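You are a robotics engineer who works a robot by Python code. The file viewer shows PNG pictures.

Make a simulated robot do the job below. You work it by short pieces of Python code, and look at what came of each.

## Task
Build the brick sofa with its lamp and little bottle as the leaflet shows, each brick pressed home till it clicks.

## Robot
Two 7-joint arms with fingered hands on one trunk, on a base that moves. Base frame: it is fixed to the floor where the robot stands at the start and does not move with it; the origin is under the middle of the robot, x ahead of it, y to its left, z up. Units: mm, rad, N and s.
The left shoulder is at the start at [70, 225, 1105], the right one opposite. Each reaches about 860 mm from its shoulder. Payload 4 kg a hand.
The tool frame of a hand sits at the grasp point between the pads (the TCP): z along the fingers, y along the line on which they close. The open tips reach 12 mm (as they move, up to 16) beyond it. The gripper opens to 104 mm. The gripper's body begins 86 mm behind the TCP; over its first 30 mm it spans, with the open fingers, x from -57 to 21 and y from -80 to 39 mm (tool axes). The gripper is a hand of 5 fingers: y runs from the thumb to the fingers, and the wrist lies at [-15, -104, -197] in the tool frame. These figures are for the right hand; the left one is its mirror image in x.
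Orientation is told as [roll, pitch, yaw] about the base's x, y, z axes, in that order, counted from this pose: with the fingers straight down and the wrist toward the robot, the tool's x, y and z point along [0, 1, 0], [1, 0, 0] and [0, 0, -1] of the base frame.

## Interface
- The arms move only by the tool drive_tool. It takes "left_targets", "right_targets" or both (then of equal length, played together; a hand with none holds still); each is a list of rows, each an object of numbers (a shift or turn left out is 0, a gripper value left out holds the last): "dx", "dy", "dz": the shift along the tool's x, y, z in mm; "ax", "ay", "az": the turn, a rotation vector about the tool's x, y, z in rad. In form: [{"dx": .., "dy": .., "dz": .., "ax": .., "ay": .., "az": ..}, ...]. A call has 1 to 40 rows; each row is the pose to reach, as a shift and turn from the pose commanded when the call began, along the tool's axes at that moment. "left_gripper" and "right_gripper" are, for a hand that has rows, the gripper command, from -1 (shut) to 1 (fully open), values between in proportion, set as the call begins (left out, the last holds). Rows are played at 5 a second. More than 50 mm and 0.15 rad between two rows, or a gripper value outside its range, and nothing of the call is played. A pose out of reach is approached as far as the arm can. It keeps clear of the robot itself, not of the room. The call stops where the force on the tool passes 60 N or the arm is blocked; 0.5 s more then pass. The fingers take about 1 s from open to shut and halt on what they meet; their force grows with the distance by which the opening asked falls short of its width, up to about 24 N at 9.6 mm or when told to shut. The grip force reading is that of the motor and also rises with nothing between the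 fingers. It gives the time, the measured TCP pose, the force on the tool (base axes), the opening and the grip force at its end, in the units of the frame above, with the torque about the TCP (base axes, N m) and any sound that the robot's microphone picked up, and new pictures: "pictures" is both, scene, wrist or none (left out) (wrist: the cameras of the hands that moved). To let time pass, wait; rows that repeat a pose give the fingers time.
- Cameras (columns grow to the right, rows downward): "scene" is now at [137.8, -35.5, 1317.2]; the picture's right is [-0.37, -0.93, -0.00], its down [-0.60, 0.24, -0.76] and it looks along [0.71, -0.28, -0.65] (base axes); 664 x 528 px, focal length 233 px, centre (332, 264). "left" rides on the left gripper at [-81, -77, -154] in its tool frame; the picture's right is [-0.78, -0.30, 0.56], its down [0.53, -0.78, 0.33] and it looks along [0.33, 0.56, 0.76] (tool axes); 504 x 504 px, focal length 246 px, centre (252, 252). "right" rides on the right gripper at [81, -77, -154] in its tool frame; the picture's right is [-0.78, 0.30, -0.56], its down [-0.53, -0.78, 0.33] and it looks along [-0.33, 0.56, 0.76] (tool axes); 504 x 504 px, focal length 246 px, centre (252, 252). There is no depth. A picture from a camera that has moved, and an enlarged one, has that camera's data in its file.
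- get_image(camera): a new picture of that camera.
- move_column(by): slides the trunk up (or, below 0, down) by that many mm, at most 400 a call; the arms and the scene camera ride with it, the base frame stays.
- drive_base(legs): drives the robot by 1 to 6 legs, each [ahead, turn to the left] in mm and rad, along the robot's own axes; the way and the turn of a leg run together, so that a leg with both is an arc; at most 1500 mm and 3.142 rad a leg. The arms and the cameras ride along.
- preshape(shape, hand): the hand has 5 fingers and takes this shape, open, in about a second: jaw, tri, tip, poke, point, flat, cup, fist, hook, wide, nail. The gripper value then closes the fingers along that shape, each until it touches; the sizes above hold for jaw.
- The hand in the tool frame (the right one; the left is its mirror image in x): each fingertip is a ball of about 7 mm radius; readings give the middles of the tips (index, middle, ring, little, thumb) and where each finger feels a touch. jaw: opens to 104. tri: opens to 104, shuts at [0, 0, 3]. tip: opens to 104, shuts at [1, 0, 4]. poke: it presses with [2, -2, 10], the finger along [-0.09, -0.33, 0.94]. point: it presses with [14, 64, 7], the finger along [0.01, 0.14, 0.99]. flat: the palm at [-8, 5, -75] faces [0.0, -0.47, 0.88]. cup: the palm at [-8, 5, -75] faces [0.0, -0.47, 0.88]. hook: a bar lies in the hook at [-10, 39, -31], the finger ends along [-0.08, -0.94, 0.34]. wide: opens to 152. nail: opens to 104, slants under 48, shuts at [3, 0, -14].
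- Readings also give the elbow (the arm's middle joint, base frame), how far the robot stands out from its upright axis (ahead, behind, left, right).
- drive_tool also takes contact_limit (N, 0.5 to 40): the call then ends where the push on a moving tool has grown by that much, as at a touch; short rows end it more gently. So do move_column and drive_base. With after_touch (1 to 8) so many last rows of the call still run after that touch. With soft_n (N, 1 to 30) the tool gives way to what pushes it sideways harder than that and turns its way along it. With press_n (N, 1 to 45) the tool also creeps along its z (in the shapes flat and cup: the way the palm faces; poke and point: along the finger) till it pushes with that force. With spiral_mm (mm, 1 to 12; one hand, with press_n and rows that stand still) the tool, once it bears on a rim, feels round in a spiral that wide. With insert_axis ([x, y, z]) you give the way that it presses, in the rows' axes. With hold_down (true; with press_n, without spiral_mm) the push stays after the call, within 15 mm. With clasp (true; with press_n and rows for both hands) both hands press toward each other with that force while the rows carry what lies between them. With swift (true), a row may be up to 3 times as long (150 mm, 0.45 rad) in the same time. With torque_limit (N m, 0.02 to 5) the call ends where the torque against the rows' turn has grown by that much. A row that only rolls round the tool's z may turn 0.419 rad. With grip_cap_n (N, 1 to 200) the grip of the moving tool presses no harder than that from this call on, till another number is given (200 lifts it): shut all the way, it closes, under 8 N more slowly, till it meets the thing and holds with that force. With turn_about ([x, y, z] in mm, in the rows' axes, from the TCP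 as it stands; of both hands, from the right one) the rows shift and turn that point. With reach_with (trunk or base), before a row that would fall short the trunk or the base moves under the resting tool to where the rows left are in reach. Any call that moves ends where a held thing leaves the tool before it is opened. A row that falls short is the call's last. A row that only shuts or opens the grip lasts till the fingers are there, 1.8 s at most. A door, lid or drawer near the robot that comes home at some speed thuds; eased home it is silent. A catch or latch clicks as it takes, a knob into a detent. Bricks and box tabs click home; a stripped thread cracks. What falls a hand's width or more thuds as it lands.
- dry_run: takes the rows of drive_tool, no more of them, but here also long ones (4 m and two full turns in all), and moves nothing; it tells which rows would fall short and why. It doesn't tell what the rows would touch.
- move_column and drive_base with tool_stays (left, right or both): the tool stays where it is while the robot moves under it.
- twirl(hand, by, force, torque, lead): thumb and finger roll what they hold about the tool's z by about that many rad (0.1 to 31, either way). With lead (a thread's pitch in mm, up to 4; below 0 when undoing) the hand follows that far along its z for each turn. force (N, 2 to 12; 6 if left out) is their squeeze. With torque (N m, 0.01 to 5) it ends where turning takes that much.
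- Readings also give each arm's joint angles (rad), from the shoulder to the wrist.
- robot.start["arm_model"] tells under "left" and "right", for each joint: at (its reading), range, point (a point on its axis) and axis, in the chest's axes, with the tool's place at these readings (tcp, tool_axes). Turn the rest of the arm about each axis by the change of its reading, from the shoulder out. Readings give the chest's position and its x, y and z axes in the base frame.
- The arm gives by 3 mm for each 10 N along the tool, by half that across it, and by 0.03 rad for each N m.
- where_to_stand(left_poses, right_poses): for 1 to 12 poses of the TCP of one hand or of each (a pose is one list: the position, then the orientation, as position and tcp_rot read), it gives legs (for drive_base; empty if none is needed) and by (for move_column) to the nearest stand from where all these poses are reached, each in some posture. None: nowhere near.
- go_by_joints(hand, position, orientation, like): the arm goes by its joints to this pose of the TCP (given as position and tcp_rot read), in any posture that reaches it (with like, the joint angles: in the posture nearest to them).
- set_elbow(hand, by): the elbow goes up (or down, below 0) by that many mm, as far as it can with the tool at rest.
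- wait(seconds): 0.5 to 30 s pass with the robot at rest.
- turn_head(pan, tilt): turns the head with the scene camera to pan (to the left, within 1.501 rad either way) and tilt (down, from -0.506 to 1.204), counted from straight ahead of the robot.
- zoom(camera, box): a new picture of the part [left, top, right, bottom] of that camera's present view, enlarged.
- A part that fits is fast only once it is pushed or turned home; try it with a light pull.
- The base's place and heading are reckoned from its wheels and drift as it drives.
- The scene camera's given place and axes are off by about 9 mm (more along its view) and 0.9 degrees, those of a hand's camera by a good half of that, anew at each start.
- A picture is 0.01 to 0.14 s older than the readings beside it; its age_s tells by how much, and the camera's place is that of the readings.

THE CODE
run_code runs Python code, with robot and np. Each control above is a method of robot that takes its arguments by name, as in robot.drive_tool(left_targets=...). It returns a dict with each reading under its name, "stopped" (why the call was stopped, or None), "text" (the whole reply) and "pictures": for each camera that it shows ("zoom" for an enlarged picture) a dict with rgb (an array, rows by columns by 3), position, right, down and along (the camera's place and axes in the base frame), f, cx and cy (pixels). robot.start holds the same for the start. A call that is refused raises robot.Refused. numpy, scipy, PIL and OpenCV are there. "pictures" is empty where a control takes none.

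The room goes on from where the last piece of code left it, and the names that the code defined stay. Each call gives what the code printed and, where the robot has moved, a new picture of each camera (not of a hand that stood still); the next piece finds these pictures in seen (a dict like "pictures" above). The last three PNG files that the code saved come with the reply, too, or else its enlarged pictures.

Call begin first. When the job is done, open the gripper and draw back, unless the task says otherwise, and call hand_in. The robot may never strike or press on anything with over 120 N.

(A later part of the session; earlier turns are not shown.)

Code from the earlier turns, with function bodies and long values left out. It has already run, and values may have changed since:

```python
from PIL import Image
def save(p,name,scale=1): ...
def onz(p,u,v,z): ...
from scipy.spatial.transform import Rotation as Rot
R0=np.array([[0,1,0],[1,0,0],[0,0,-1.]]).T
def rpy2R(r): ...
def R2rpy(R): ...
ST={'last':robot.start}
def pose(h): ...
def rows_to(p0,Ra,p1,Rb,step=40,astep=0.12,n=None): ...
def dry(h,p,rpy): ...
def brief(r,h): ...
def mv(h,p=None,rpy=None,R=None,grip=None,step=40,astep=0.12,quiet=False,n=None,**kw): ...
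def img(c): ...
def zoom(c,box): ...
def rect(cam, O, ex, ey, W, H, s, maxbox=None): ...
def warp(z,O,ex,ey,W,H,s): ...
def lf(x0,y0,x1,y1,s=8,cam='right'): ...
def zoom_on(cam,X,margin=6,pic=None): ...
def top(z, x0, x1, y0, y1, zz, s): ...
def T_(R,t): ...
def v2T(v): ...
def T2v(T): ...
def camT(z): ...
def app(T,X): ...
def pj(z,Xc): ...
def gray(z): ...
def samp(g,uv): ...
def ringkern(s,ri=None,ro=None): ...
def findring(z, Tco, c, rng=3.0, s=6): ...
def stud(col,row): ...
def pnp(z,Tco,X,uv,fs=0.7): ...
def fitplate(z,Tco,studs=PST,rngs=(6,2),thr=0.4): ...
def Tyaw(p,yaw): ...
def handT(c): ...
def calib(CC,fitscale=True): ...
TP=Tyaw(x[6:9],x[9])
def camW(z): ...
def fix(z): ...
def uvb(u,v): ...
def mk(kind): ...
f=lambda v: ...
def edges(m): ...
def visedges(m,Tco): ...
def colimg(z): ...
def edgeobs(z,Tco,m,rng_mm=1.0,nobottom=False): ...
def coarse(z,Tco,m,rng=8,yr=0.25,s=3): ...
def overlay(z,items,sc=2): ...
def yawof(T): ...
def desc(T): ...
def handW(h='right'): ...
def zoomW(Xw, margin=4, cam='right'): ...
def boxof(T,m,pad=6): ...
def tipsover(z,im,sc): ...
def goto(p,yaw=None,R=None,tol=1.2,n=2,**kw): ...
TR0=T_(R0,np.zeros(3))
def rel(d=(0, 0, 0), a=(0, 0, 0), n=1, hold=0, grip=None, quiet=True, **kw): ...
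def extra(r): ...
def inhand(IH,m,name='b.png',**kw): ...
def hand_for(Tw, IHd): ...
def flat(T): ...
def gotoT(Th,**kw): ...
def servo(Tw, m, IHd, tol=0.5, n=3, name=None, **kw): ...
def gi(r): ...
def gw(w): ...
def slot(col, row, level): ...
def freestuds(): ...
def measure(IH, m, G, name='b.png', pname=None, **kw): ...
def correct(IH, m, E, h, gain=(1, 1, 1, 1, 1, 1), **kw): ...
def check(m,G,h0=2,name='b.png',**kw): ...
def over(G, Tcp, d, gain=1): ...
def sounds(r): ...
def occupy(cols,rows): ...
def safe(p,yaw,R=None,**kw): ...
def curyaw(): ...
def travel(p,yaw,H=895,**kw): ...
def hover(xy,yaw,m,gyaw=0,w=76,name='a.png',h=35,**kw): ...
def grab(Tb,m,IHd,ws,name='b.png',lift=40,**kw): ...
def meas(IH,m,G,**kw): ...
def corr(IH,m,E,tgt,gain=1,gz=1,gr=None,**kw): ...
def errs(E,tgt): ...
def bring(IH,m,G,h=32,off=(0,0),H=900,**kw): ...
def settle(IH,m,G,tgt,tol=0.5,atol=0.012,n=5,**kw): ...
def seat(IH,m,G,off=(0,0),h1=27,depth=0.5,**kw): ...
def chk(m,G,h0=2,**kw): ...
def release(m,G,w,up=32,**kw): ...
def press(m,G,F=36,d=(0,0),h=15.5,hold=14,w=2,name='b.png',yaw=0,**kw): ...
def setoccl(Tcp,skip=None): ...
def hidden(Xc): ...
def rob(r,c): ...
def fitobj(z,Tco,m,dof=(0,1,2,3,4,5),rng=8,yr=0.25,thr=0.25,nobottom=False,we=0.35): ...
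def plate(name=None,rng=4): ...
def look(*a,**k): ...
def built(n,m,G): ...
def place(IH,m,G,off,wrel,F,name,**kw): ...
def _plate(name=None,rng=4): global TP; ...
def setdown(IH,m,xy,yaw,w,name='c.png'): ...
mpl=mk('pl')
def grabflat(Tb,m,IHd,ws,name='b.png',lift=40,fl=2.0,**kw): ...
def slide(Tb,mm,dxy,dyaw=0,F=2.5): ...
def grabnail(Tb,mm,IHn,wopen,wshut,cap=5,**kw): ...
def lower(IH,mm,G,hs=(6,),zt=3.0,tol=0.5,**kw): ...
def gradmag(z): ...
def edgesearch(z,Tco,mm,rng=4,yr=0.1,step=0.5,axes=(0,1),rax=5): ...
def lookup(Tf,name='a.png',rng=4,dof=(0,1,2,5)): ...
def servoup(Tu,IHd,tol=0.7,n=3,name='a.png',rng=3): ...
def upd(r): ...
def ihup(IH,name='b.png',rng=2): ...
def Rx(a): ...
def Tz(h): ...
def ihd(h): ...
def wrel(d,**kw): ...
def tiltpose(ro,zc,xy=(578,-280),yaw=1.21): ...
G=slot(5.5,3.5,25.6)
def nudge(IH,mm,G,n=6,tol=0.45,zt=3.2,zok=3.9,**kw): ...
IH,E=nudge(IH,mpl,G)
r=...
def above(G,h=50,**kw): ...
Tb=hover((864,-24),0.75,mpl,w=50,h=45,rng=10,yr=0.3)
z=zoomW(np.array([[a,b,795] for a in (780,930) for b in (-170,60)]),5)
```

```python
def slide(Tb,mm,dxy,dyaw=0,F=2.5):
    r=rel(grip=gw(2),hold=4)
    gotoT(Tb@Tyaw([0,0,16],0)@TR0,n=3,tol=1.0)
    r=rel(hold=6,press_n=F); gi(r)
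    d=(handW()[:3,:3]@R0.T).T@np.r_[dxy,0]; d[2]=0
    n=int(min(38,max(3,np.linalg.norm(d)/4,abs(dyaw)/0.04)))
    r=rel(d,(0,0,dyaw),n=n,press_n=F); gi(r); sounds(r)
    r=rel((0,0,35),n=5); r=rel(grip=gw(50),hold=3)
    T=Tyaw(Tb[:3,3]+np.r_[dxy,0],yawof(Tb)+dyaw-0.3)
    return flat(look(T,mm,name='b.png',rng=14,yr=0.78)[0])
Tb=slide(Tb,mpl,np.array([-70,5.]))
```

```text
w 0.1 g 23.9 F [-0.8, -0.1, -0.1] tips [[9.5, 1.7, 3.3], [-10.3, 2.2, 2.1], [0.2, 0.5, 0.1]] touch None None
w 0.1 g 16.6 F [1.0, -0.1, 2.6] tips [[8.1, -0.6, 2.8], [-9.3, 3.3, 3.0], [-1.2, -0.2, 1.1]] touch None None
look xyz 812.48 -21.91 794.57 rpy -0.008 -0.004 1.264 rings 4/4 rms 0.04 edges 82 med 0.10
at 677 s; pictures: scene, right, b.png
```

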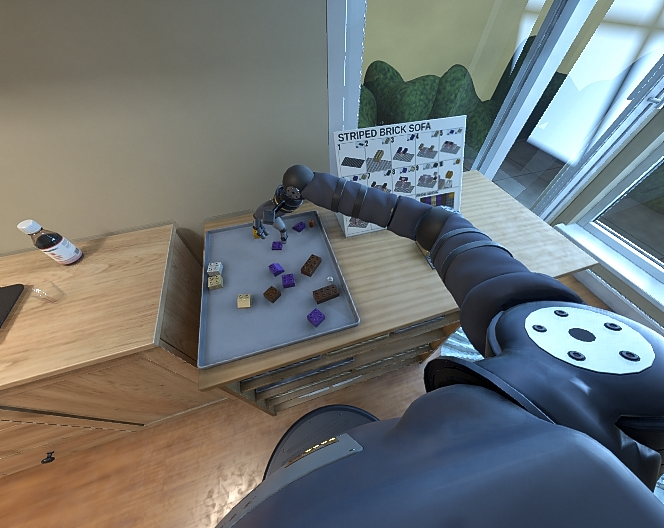

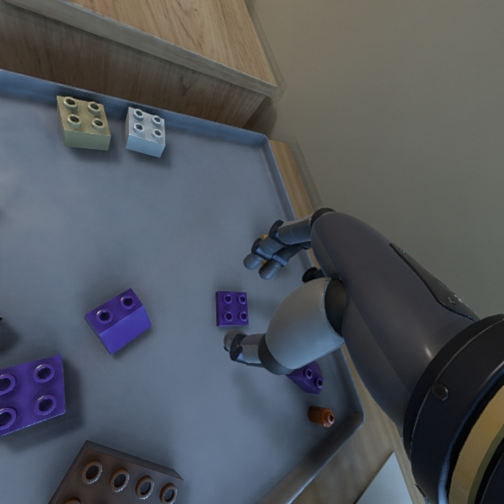

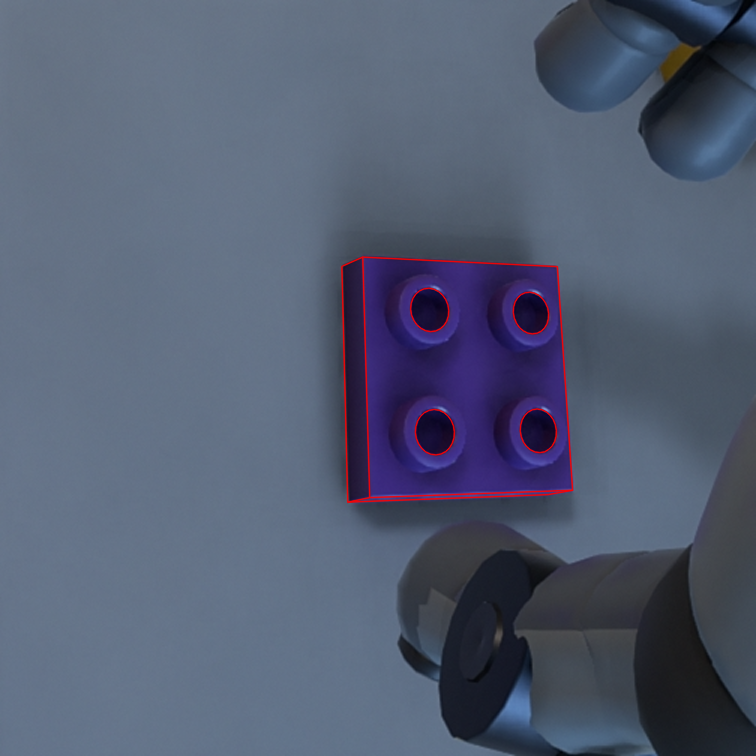

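```python
Tb=Tb@Tyaw([0,0,0],-np.pi/2)
safe(Tb[:3,3]+[0,0,45],yawof(Tb))
r=upd(robot.preshape(shape='nail',hand='right'))
IH=grabnail(Tb,mpl,Tyaw([0,2.0,17.5],0),40,22.5)
r=rel((0,0,20),n=3); gi(r); r=upd(robot.wait(seconds=2)); IH=inhand(IH,mpl,'c.png',rng=3)
```

```text
look xyz 812.82 -21.38 794.65 rpy 0.004 -0.010 -0.306 rings 4/4 rms 0.05 edges 76 med 0.02
  off [-1.15  0.79 -2.67] 0.003
look xyz 811.86 -20.73 792.56 rpy 0.004 -0.012 -0.305 rings 4/4 rms 0.05 edges 76 med 0.03
  off [-0.2   0.6   0.15] -0.002
look xyz 813.08 -22.37 793.41 rpy -0.001 -0.008 -0.306 rings 4/4 rms 0.06 edges 84 med 0.05
  off [ 0.69  0.18 -0.35] -0.004
w 39.3 g 0.1 F [0.9, -1.0, 3.7] tips [[1.1, 27.0, -14.1], [-8.7, -4.4, -46.9], [0.7, -28.2, -15.0]] touch None None
w 22.5 g 2.7 F [-1.2, -0.4, 4.0] tips [[3.1, 17.6, -13.1], [-9.4, -3.9, -55.5], [1.8, -19.0, -15.9]] touch [[3.8, 15.1, -7.1], None, None, None, [2.0, -16.9, -13.2]] None
inhand xyz -0.76 3.04 16.19 rpy 0.005 -0.001 -0.049 rings 4/4 rms 0.06 edges 63 med 0.05
w 22.6 g 0.1 F [-0.4, 0.6, -0.4] tips [[2.5, 17.1, -14.3], [-8.6, -4.8, -50.0], [2.1, -20.0, -14.2]] touch [None, None, None, None, [6.3, -16.8, -9.4]] None
inhand xyz -3.14 2.70 13.44 rpy 0.066 -0.007 -0.046 rings 3/4 rms 0.04 edges 64 med 0.05
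right p [811.8, -22.8, 784.6] rpy [-0.004, -0.003, -0.302] F [0.1, 0.0, -0.3] w 22.6 g 0.0 stop stopped in row 2 (right hand): the held thing left the tool; the commanded pose is now the measured one {}
w 22.6 g 0.0 F [0.1, 0.0, -0.3] tips [[3.9, 17.5, -14.5], [-9.0, -5.0, -47.8], [2.3, -18.7, -15.5]] touch [None, None, None, None, [5.7, -16.2, -9.0]] stopped in row 2 (right hand): the held thing left the tool; the commanded pose is now the measured one
inhand xyz -1.62 2.79 12.95 rpy 0.065 0.006 -0.046 rings 3/4 rms 0.06 edges 62 med 0.06
at 694 s; pictures: scene, right, a.png, b.png, c.png
```

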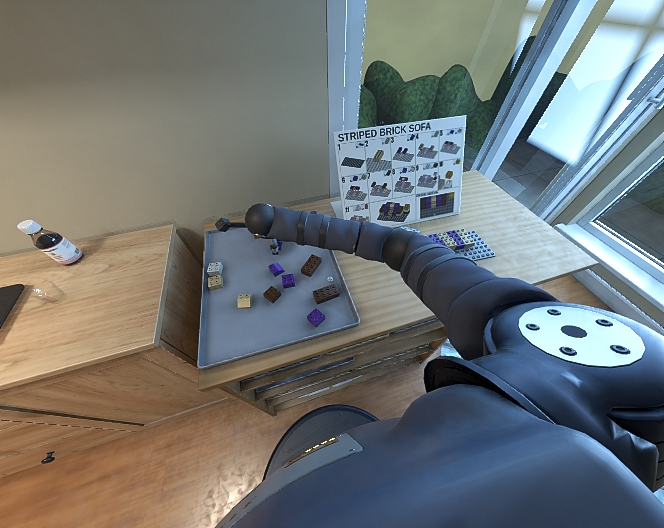

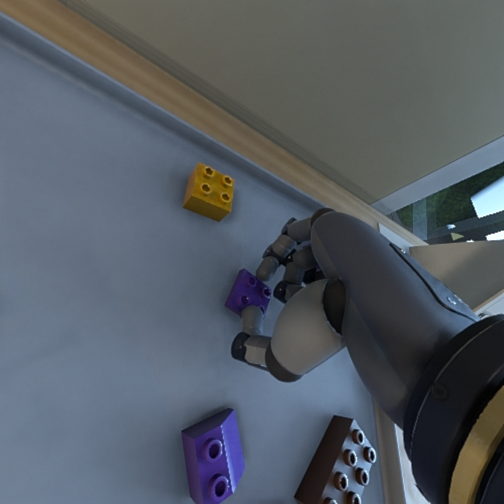

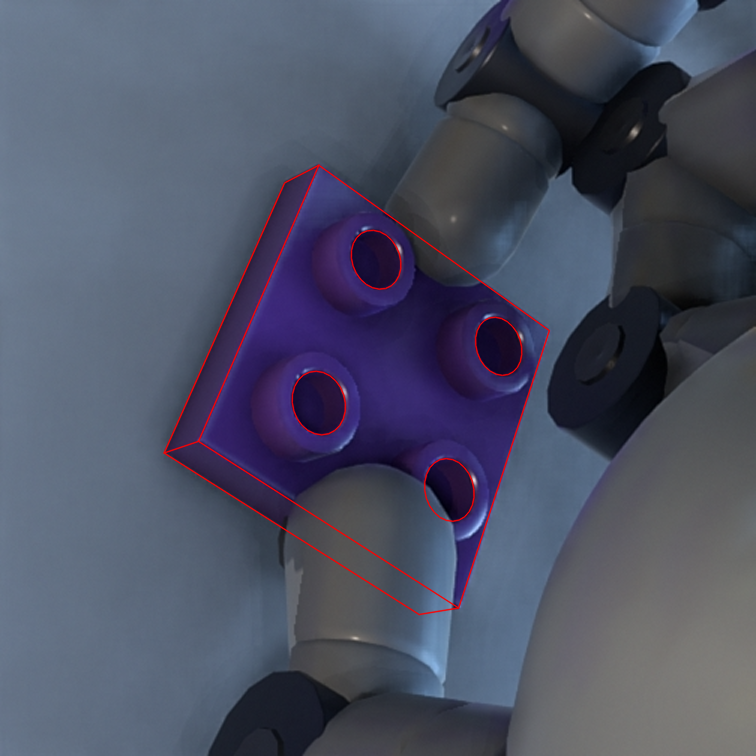

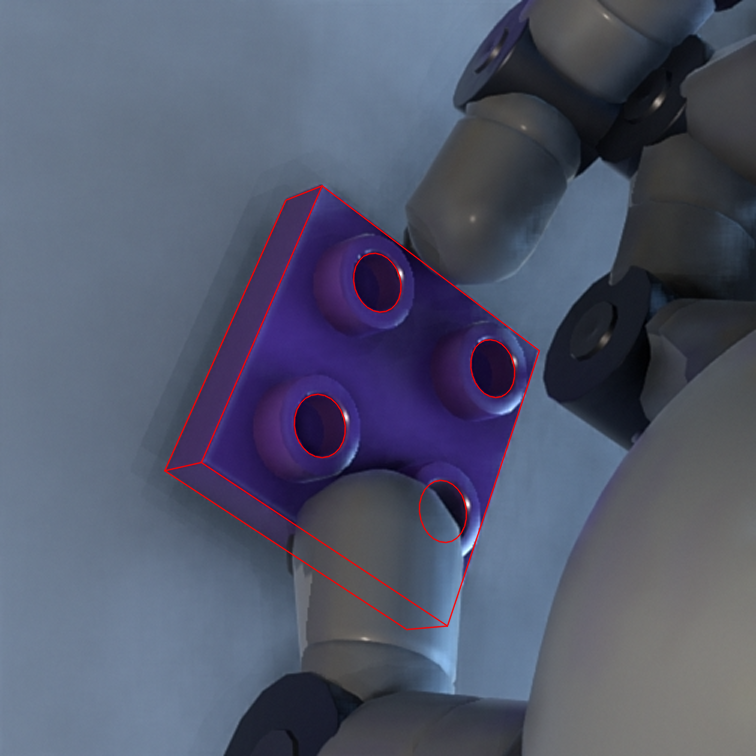

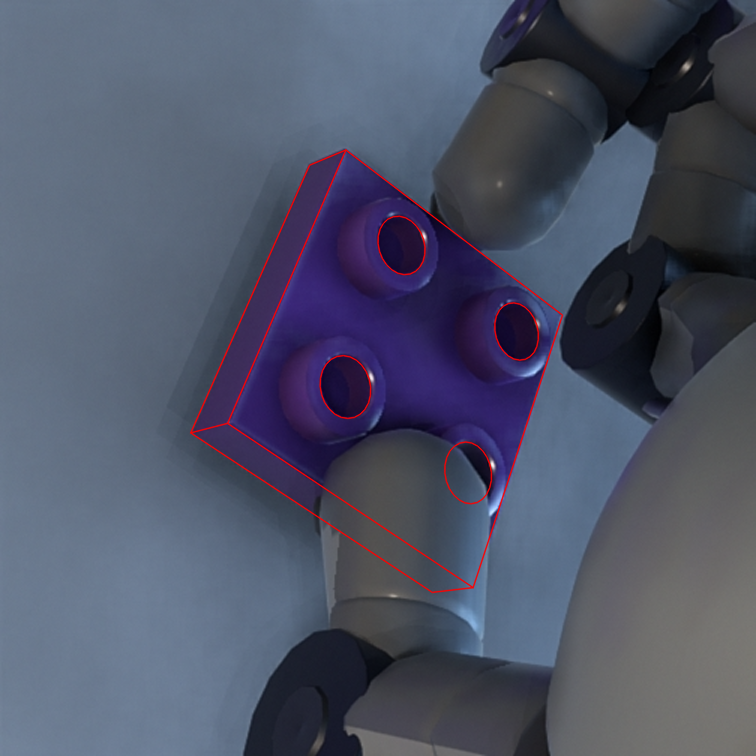

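```python
r=rel((0,0,-3.5),n=3,contact_limit=2); r=rel(grip=gw(40),hold=4); r=rel((0,0,14),n=2)
Tb=flat(look(Tb,mpl,name=None,rng=6,yr=0.3)[0])
IH=grabnail(Tb,mpl,Tyaw([0,2.0,17.5],0),40,19)
r=rel((0,0,10),n=3); gi(r); r=upd(robot.wait(seconds=2)); IH=inhand(IH,mpl,'c.png',rng=3)
```

```text
look xyz 803.04 -9.16 810.20 rpy 0.179 -0.060 0.067 rings 3/4 rms 0.06 edges 62 med 0.09
look xyz 801.38 -8.20 811.52 rpy 0.006 -0.055 -0.134 rings 1/4 rms 0.01 edges 10 med 0.10
  off [-3.7   0.27 -0.13] -0.198
Traceback (most recent call last):
  File "code76", line 4, in <module>
    IH=grabnail(Tb,mpl,Tyaw([0,2.0,17.5],0),40,19)
  File "code53", line 5, in grabnail
    Tb,IH=servo(Tb,mm,Tyaw([0,0,-12],0)@IHn,tol=1.0,n=3,rng=4,**kw)
          ~~~~~^^^^^^^^^^^^^^^^^^^^^^^^^^^^^^^^^^^^^^^^^^^^^^^^^^^^
  File "code24", line 14, in servo
    rel(d,(-tl[0]*.5,-tl[1]*.5,a))
    ~~~^^^^^^^^^^^^^^^^^^^^^^^^^^^
  File "code22", line 8, in rel
    r=upd(robot.drive_tool(right_targets=rows,**kw))
          ~~~~~~~~~~~~~~~~^^^^^^^^^^^^^^^^^^^^^^^^^
Refused: row 1 steps farther than a row can; nothing moved
at 701 s; pictures: scene, right, 1182_zoom.png, 1187_zoom.png
```

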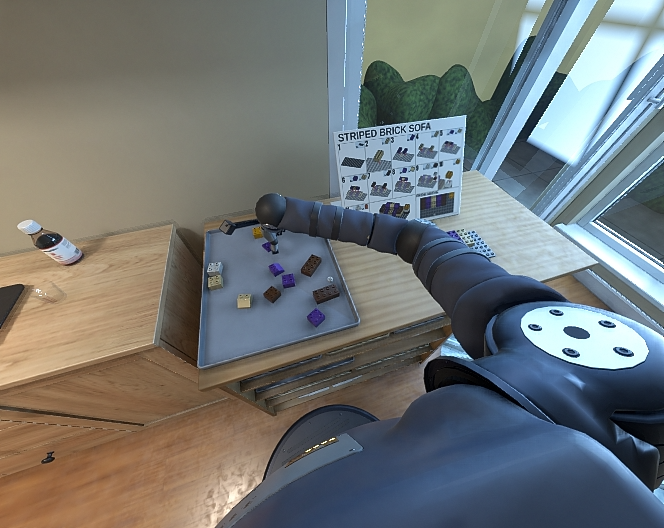

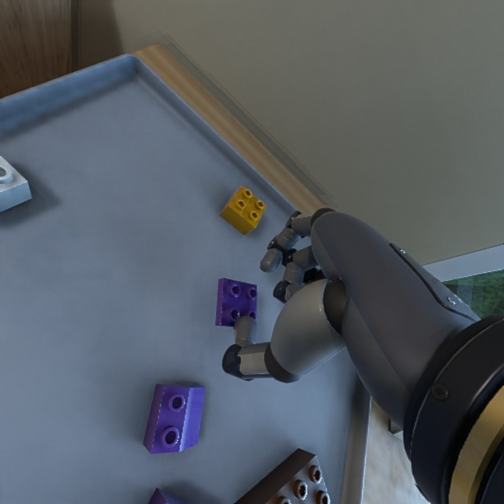

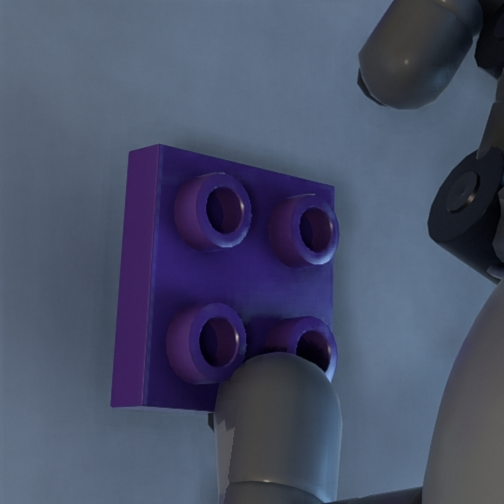

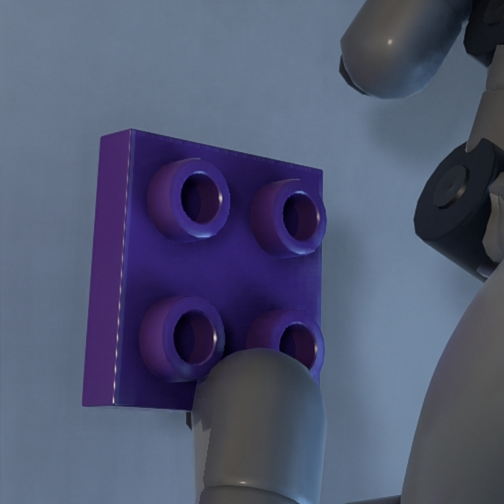

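```python
gi(ST['last'])
IH=inhand(T_(Rot.from_euler('xyz',[0.25,-0.05,0.4]).as_matrix(),[-9,9,14]),mpl,'a.png',rng=8,yr=0.3)
print(ST['last']['right_position'])
r=rel((0,0,-22),n=14,contact_limit=2); gi(r)
save(zoom('right',[200,255,290,345]),'b.png',1.5)
```

```text
w 40.7 g 0.0 F [0.8, 0.2, 0.0] tips [[2.5, 27.0, -14.6], [-8.1, -3.1, -47.6], [5.5, -27.7, -15.2]] touch [None, None, None, None, [4.2, -23.8, -7.3]] None
inhand xyz -12.43 11.33 15.44 rpy 0.143 -0.069 0.377 rings 4/4 rms 0.05 edges 64 med 0.10
[804.2, -10.8, 806.7]
w 42.0 g 0.0 F [0.3, -0.1, -1.0] tips [[2.5, 27.0, -14.6], [-8.1, -3.1, -47.6], [2.9, -28.2, -14.3]] touch [None, None, None, None, [2.2, -26.6, -8.3]] None
at 705 s; pictures: scene, right, a.png, b.png
```

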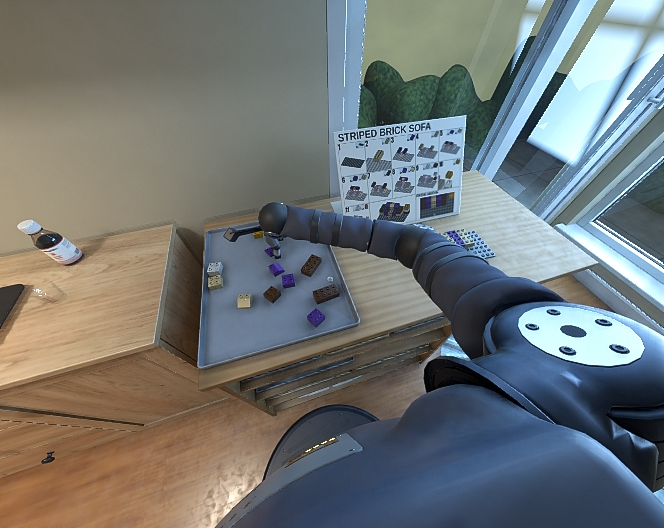

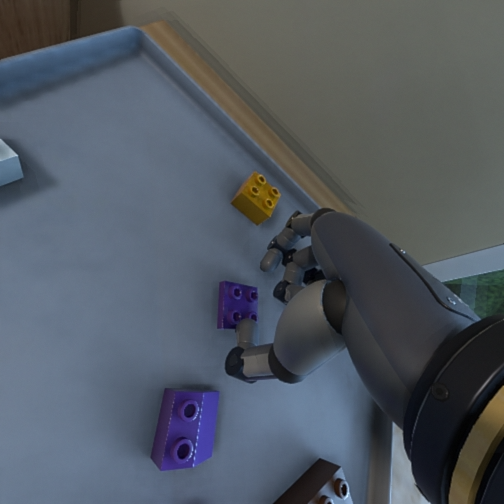

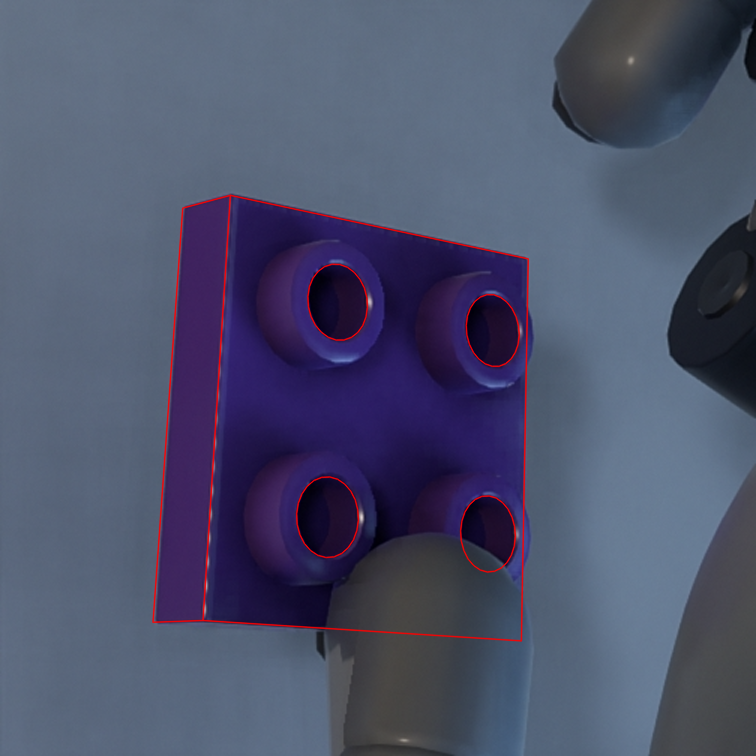

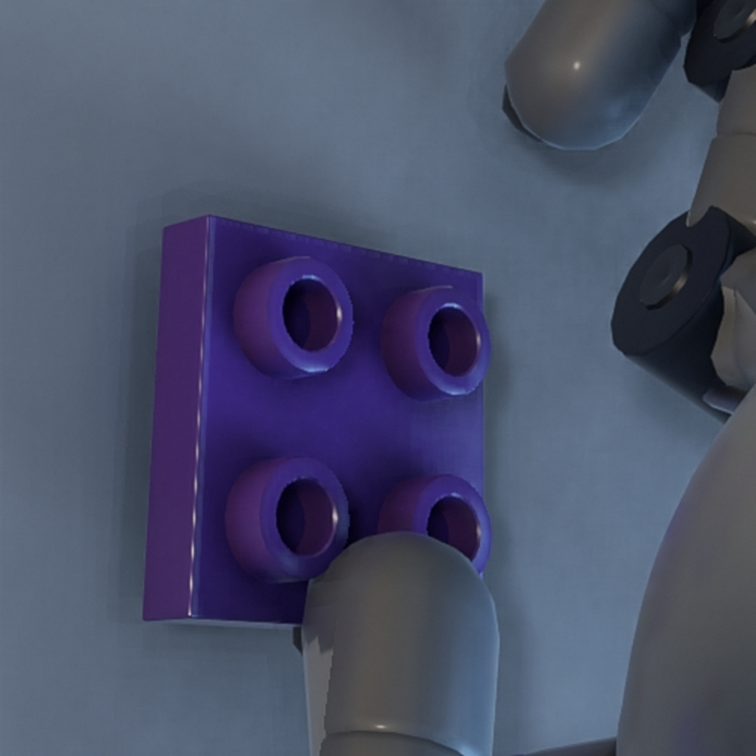

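```python
r=rel(hold=8,press_n=4); gi(r); print(r['right_position'])
IH=inhand(T_(Rot.from_euler('xyz',[0.03,-0.02,0.38]).as_matrix(),[-12.4,11.3,17]),mpl,'a.png',rng=5,yr=0.2)
r=rel((-12,0,0),n=6,press_n=4); gi(r)
IH=inhand(IH,mpl,'b.png',rng=7,yr=0.3)
```

```text
w 41.1 g 0.1 F [-1.5, 1.2, 3.8] tips [[2.5, 27.0, -14.6], [-8.1, -3.1, -47.6], [4.1, -28.9, -16.2]] touch [None, None, None, None, [3.4, -25.5, -8.5]] None
[804.1, -10.3, 780.8]
inhand xyz -12.89 10.54 14.78 rpy 0.116 -0.045 0.377 rings 4/4 rms 0.05 edges 65 med 0.11
w 41.2 g 0.0 F [3.8, 1.3, 5.7] tips [[2.5, 27.0, -14.6], [-8.1, -3.1, -47.6], [0.1, -26.9, -15.3]] touch [None, None, None, None, [1.3, -23.1, -8.6]] None
inhand xyz -12.70 10.44 14.65 rpy 0.082 -0.061 0.541 rings 4/4 rms 0.05 edges 69 med 0.06
at 709 s; pictures: scene, right, a.png, b.png
```

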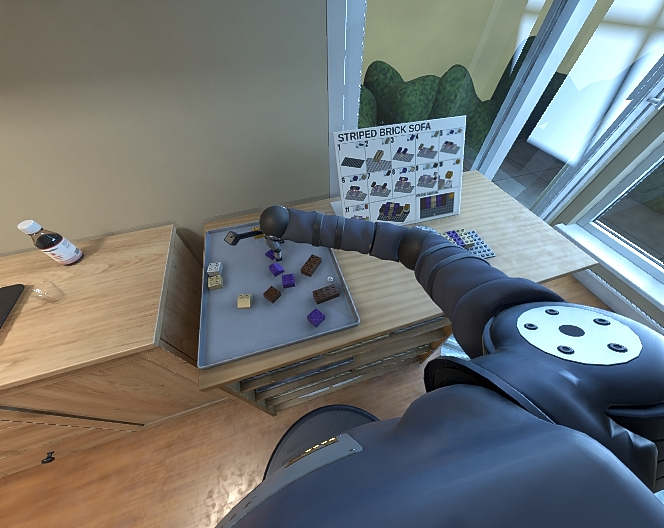

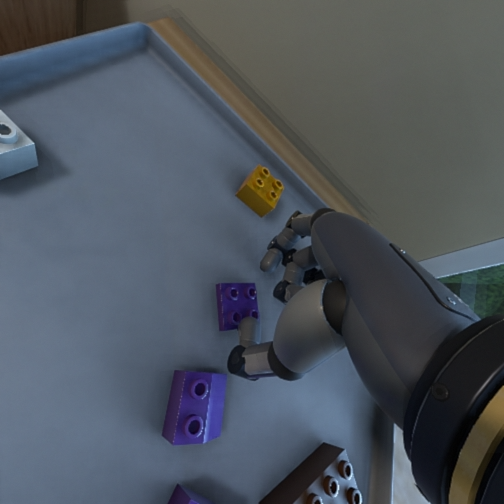

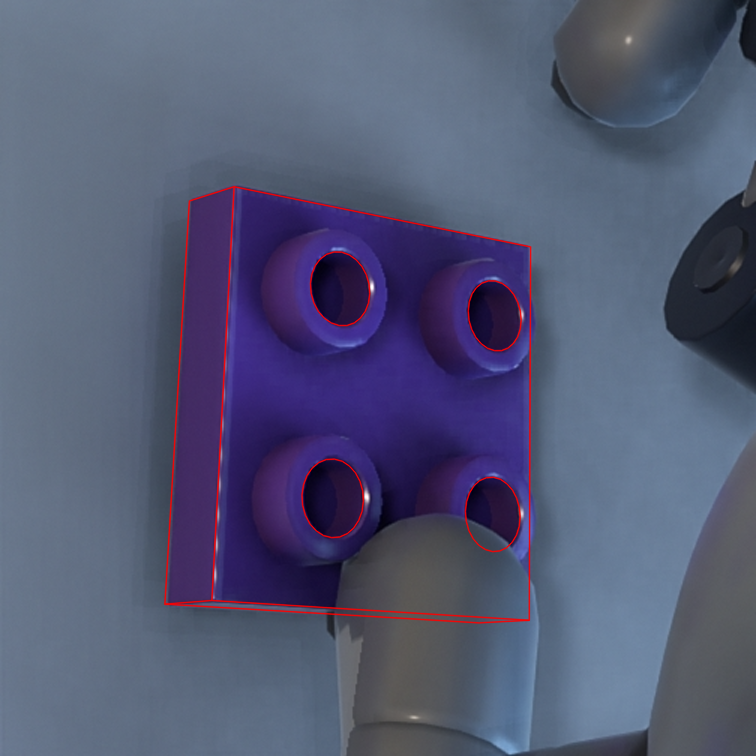

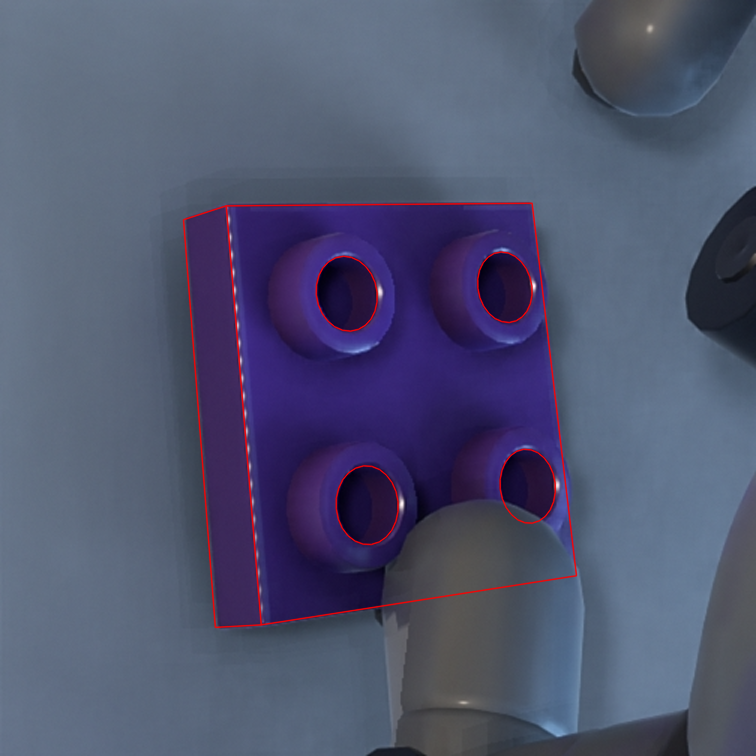

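```python
r=rel((0,0,4),n=2)
r=wrel((22,-35,0),n=4); 
r=rel(hold=6,press_n=3); gi(r)
ims=[]
for w in (50,56,62):
    r=rel(grip=gw(w),hold=5,press_n=3); gi(r); print(r['right_position'])
    ims.append(zoom('right',[190,245,310,385])['rgb'])
Image.fromarray(np.hstack(ims)).save('a.png')
```

```text
w 41.7 g 0.1 F [-0.2, -0.5, 3.5] tips [[2.5, 27.0, -14.6], [-8.1, -3.1, -47.6], [4.4, -27.6, -15.9]] touch [None, None, None, None, [5.4, -24.8, -8.9]] None
w 50.0 g 0.0 F [0.4, 1.5, 2.8] tips [[0.3, 32.3, -12.3], [-8.1, -3.1, -47.6], [-0.1, -34.7, -13.5]] touch [None, None, None, None, [1.7, -33.9, -5.2]] None
[817.0, -46.4, 785.8]
w 55.6 g 0.0 F [0.2, 0.1, 2.2] tips [[1.0, 34.8, -7.8], [-8.1, -3.1, -47.6], [0.4, -36.2, -9.6]] touch [[3.1, 34.0, 0.9], None, None, None, [-2.5, -34.7, 0.1]] None
[816.6, -47.9, 784.9]
w 61.5 g 0.1 F [0.7, -0.7, 4.7] tips [[0.5, 38.0, -2.4], [-8.1, -3.1, -47.6], [0.0, -39.6, -4.6]] touch None None
[817.1, -47.0, 790.2]
at 717 s; pictures: scene, right, a.png
```

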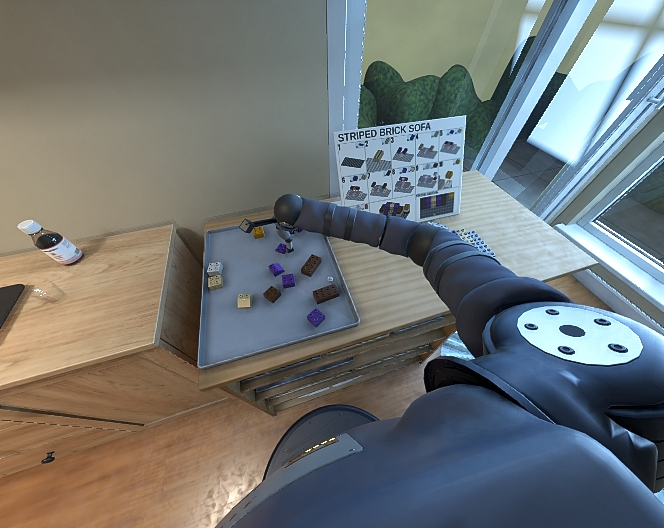

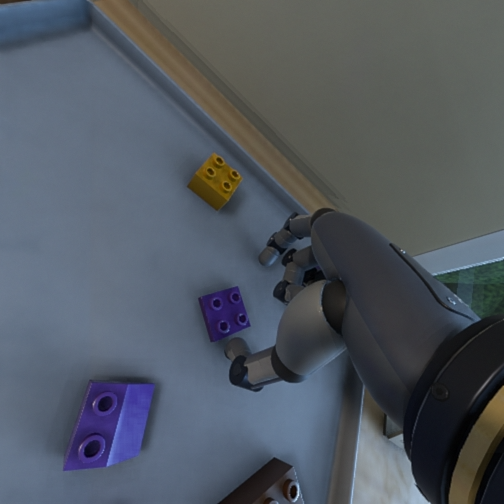

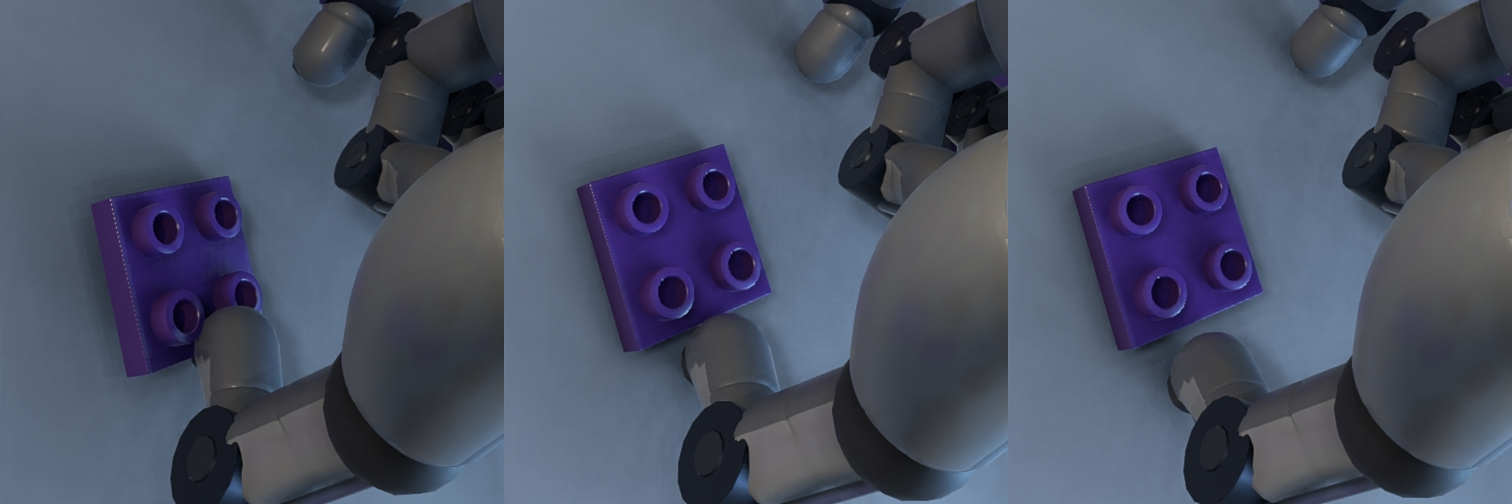

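```python
r=rel((0,0,30),n=3,grip=gw(40),hold=2)
upd(robot.wait(seconds=0.5)); p=onz(fix(img('right')),208,318,794.4); print(p)
Tb=flat(look(Tyaw([803,-34,794.4],0.8),mpl,name=None,rng=12,yr=0.5)[0])
def grabnail(Tb,mm,IHn,wopen,wshut,cap=5,pitch=-0.028,**kw):
    r=rel(grip=gw(wopen),hold=4,grip_cap_n=200)
    gotoT(hand_for(Tb,Tyaw([0,0,-14],0)@IHn))
    Tb,IH=servo(Tb,mm,Tyaw([0,0,-12],0)@IHn,tol=1.0,n=3,rng=4,**kw)
    r=rel(IH[:3,3]-IHn[:3,3]+[0,0,4],n=3,contact_limit=2)
    if r['stopped']: raise RuntimeError('touched')
    Tb,IH=servo(flat(Tb),mm,Tyaw([0,0,-4],0)@IHn,tol=0.7,n=3,rng=3,**kw)
    r=rel((-pitch*14,0,0),(0,pitch,0))
    r=rel(hold=7,press_n=3); gi(r)
    r=rel(grip=gw(wshut),hold=5,grip_cap_n=cap,press_n=3); gi(r)
    kw.setdefault('rng',3)
    return inhand(IHn,mm,'a.png',**kw)
safe(Tb[:3,3]+[0,0,20],yawof(Tb))
IH=grabnail(Tb,mpl,Tyaw([0,2.0,17.5],0),40,25.5)
```

```text
[791.9 -32.3 794.4]
look xyz 795.95 -33.79 794.84 rpy -0.007 -0.018 0.824 rings 4/4 rms 0.05 edges 81 med 0.06
look xyz 796.50 -35.18 794.38 rpy -0.003 -0.006 0.816 rings 4/4 rms 0.05 edges 86 med 0.05
  off [ 0.85 -0.65 -2.99] -0.009
look xyz 796.97 -33.59 793.79 rpy -0.004 -0.008 0.814 rings 4/4 rms 0.06 edges 85 med 0.06
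  off [0.05 0.03 0.27] -0.002
look xyz 796.63 -33.18 795.24 rpy -0.003 -0.010 0.815 rings 4/4 rms 0.05 edges 86 med 0.06
  off [-0.84 -0.41 -1.08] -0.0
look xyz 795.67 -33.38 794.25 rpy -0.004 -0.011 0.815 rings 4/4 rms 0.06 edges 88 med 0.06
  off [ 0.3  -0.52  0.35] 0.001
w 40.4 g 0.1 F [0.5, -0.8, 2.3] tips [[0.4, 27.0, -13.9], [-8.1, -3.1, -47.6], [1.1, -27.7, -14.1]] touch [None, None, None, None, [-2.2, -25.9, -6.4]] None
w 25.0 g 0.6 F [-0.3, 0.1, 2.5] tips [[1.6, 19.2, -15.2], [-9.4, -4.9, -49.7], [2.0, -21.7, -14.5]] touch [[4.8, 15.7, -7.2], None, None, None, [-1.3, -22.6, -9.1]] None
inhand xyz -0.42 0.77 17.03 rpy -0.004 0.053 0.011 rings 4/4 rms 0.04 edges 73 med 0.06
at 732 s; pictures: scene, right, a.png
```

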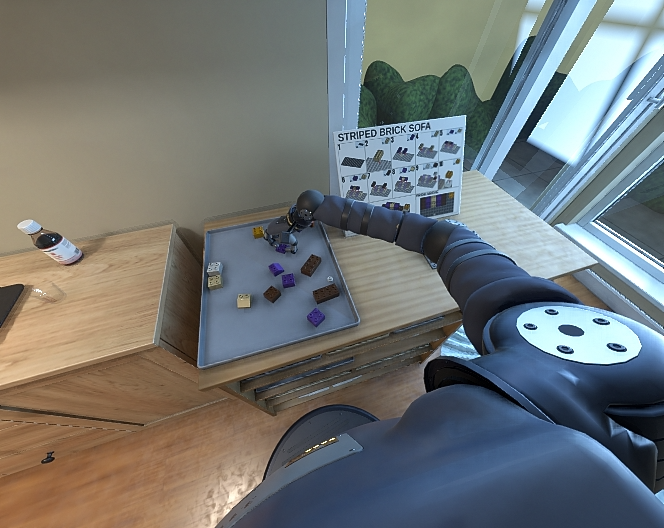

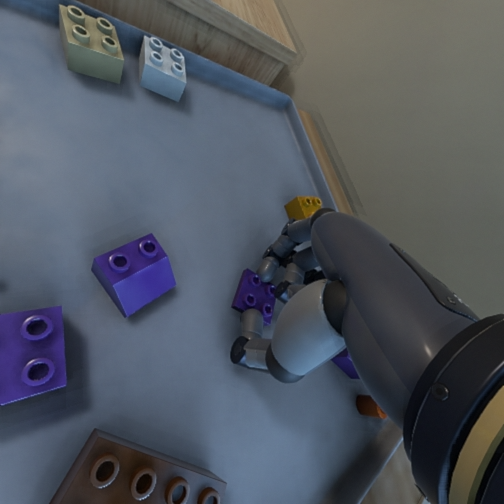

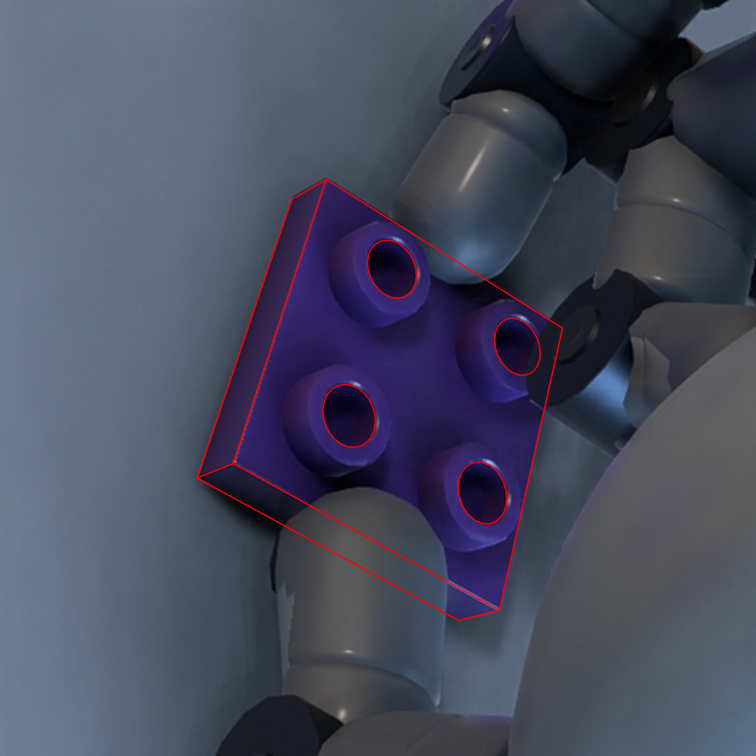

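```python
r=rel(grip=gw(22.3),hold=4,grip_cap_n=4); gi(r)
IH=inhand(IH,mpl,'a.png',rng=3)
r=rel((0,0,7),n=3); gi(r); IH=inhand(IH,mpl,'b.png',rng=3)
r=upd(robot.wait(seconds=3)); gi(r); IH=inhand(IH,mpl,'c.png',rng=3)
```

```text
w 22.6 g 1.5 F [1.0, 0.5, 1.4] tips [[3.9, 17.4, -13.8], [-8.3, -4.8, -49.9], [2.6, -20.1, -15.2]] touch [[0.9, 15.0, -7.7], None, None, None, [2.1, -17.5, -13.2]] None
inhand xyz -0.83 0.64 16.82 rpy -0.004 0.024 -0.050 rings 4/4 rms 0.04 edges 67 med 0.09
w 21.5 g 1.3 F [0.2, -0.4, -0.7] tips [[1.9, 18.1, -12.8], [-7.7, -3.9, -53.3], [1.9, -19.8, -15.7]] touch [[-1.8, 14.5, -6.6], None, None, None, [2.2, -16.7, -10.3]] None
inhand xyz -0.83 0.13 15.69 rpy -0.001 0.032 -0.087 rings 4/4 rms 0.04 edges 70 med 0.06
w 22.4 g 0.4 F [0.7, -0.7, 1.0] tips [[1.9, 18.1, -12.8], [-8.2, -4.0, -48.8], [1.7, -21.3, -15.6]] touch [[-0.5, 13.6, -8.2], None, None, None, [2.0, -17.4, -11.8]] None
inhand xyz -1.17 0.17 16.16 rpy 0.007 0.043 -0.088 rings 4/4 rms 0.05 edges 70 med 0.06
at 738 s; pictures: scene, right, a.png, b.png, c.png
```

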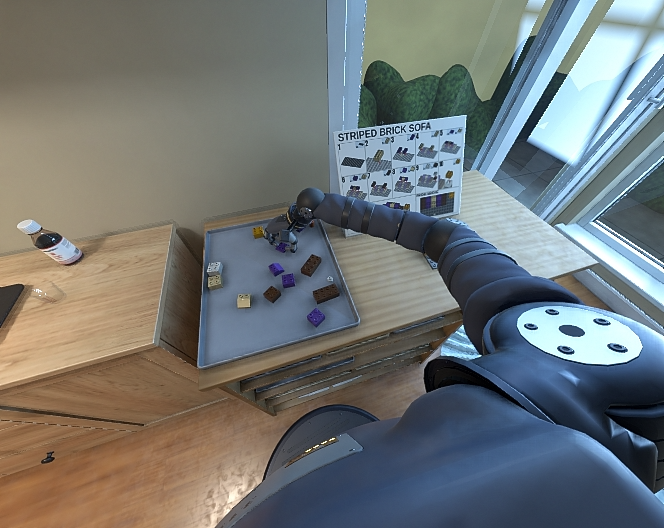

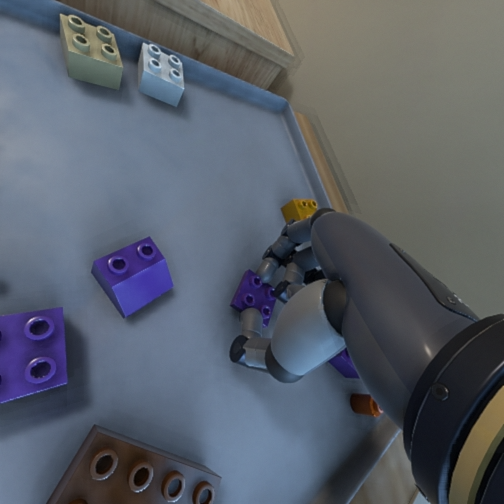

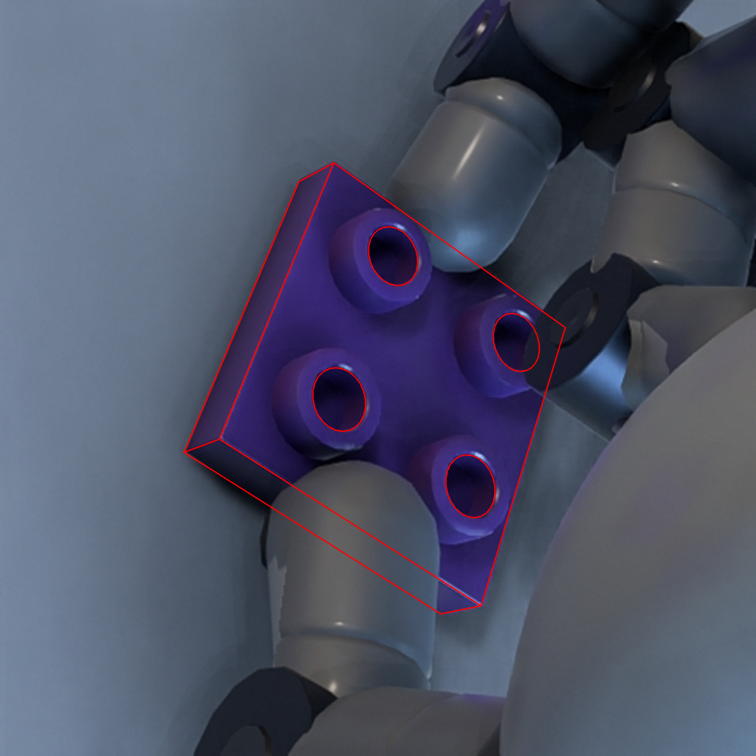

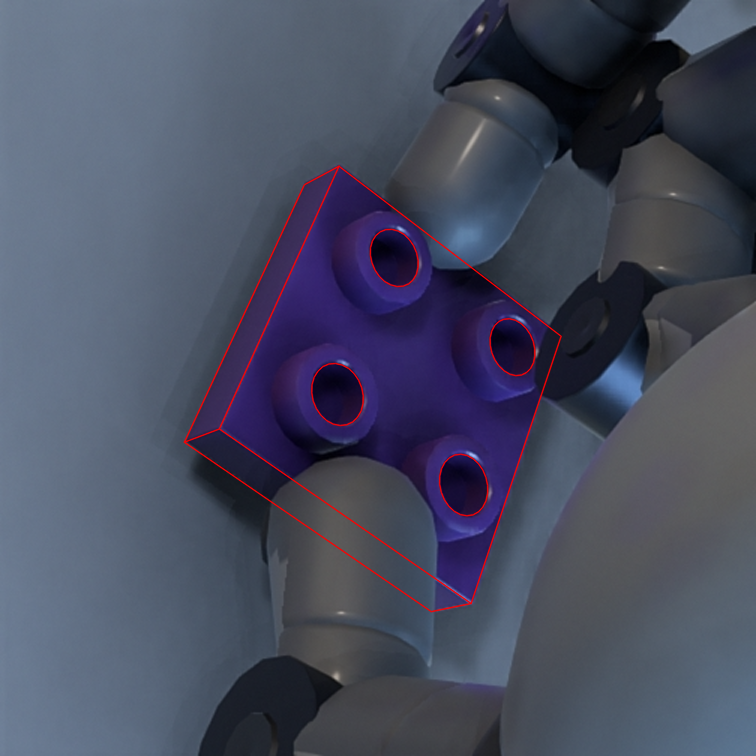

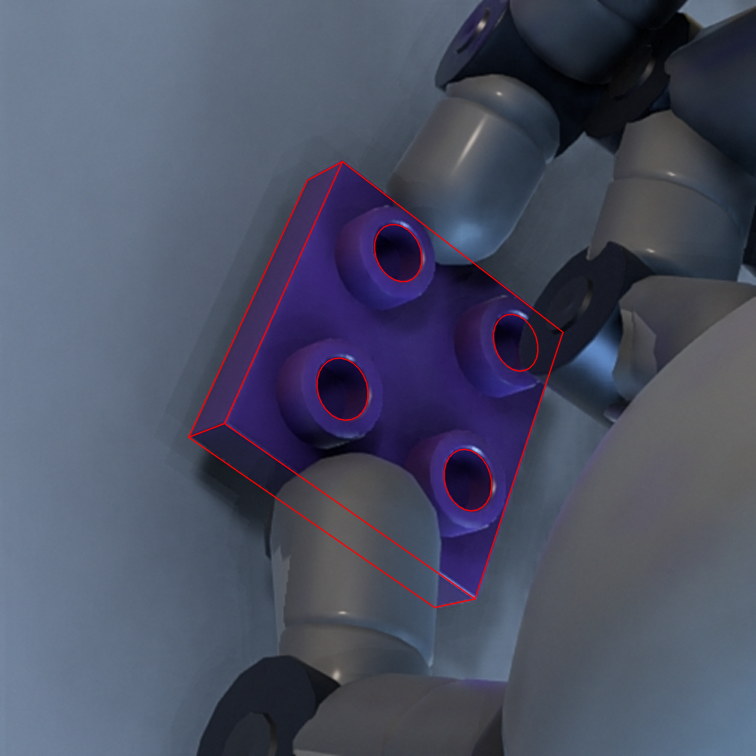

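```python
r=rel((0,0,30),n=4); gi(r); IH2=inhand(IH,mpl,'a.png',rng=3)
assert np.abs(IH2[:3,3]-IH[:3,3]).max()<1.5 and not r['stopped']
IH=IH2
G=slot(7.5,3.5,25.6)
IH=bring(IH,mpl,G,h=20,off=(0,-1.5),H=845); gi(ST['last'])
IH,E,ok=settle(IH,mpl,G,[0,-0.8,9],tol=0.7,atol=0.025)
IH,E,ok=settle(IH,mpl,G,[0,-0.2,6],tol=0.5,atol=0.025)
IH,E=nudge(IH,mpl,G)
```

```text
w 22.4 g 0.7 F [0.2, 0.5, 1.2] tips [[1.9, 18.1, -12.8], [-8.2, -4.0, -48.8], [1.7, -21.3, -15.6]] touch [[-0.8, 14.5, -8.1], None, None, None, [2.0, -16.7, -10.7]] None
inhand xyz -1.02 0.06 15.94 rpy 0.004 0.042 -0.087 rings 3/4 rms 0.06 edges 73 med 0.04
err(bottom) xyz -0.67 -1.97 29.48 rpy 0.012 0.043 -0.003 | IH xyz -1.15 0.19 16.06 rpy 0.008 0.045 -0.089 | rings 3/4 rms 0.06 edges 71 med 0.07 | plate 33 0.07
w 22.4 g 0.7 F [0.7, -0.1, -0.2] tips [[1.9, 18.1, -12.8], [-8.2, -4.0, -48.8], [1.7, -21.3, -15.6]] touch [[-0.3, 14.4, -7.7], None, None, None, [2.1, -17.0, -9.5]] None
err(bottom) xyz 0.32 -0.38 20.21 rpy -0.001 0.001 0.008 | IH xyz -1.18 0.24 16.12 rpy 0.013 0.047 -0.086 | rings 3/4 rms 0.04 edges 65 med 0.04 | plate 33 0.08
err(bottom) xyz -0.62 -0.04 12.85 rpy -0.000 0.003 -0.002 | IH xyz -1.26 0.31 16.27 rpy 0.013 0.049 -0.087 | rings 3/4 rms 0.03 edges 67 med 0.05 | plate 32 0.08
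err(bottom) xyz -0.38 -0.29 9.69 rpy -0.002 0.005 -0.004 | IH xyz -1.32 0.36 16.38 rpy 0.012 0.052 -0.088 | rings 3/4 rms 0.03 edges 66 med 0.08 | plate 33 0.07
err(bottom) xyz -0.39 -0.23 9.69 rpy -0.002 0.005 -0.004 | IH xyz -1.31 0.35 16.37 rpy 0.011 0.051 -0.088 | rings 3/4 rms 0.03 edges 66 med 0.08 | plate 33 0.12
err(bottom) xyz 0.42 -0.21 6.88 rpy 0.002 -0.002 0.002 | IH xyz -1.37 0.41 16.49 rpy 0.011 0.051 -0.088 | rings 3/4 rms 0.03 edges 67 med 0.08 | plate 33 0.09
err(bottom) xyz 0.47 0.94 7.02 rpy 0.007 -0.001 0.003 | IH xyz -1.47 0.52 16.67 rpy 0.015 0.052 -0.087 | rings 3/4 rms 0.04 edges 63 med 0.07 | plate 33 0.1
err(bottom) xyz -0.17 0.36 6.81 rpy -0.002 0.002 0.004 | IH xyz -1.50 0.55 16.75 rpy 0.015 0.053 -0.086 | rings 3/4 rms 0.04 edges 51 med 0.12 | plate 33 0.09
err(bottom) xyz -0.31 0.52 6.87 rpy 0.000 0.003 0.005 | IH xyz -1.56 0.64 16.87 rpy 0.017 0.054 -0.085 | rings 3/4 rms 0.04 edges 54 med 0.15 | plate 33 0.09
[0.1, 0.1, 1.5]
err(bottom) xyz -0.14 0.09 3.72 rpy -0.004 -0.003 -0.001 | IH xyz -1.37 0.22 16.39 rpy 0.013 0.049 -0.084 | rings 3/4 rms 0.03 edges 54 med 0.09 | plate 32 0.12
at 755 s; pictures: scene, right, a.png, b.png
```

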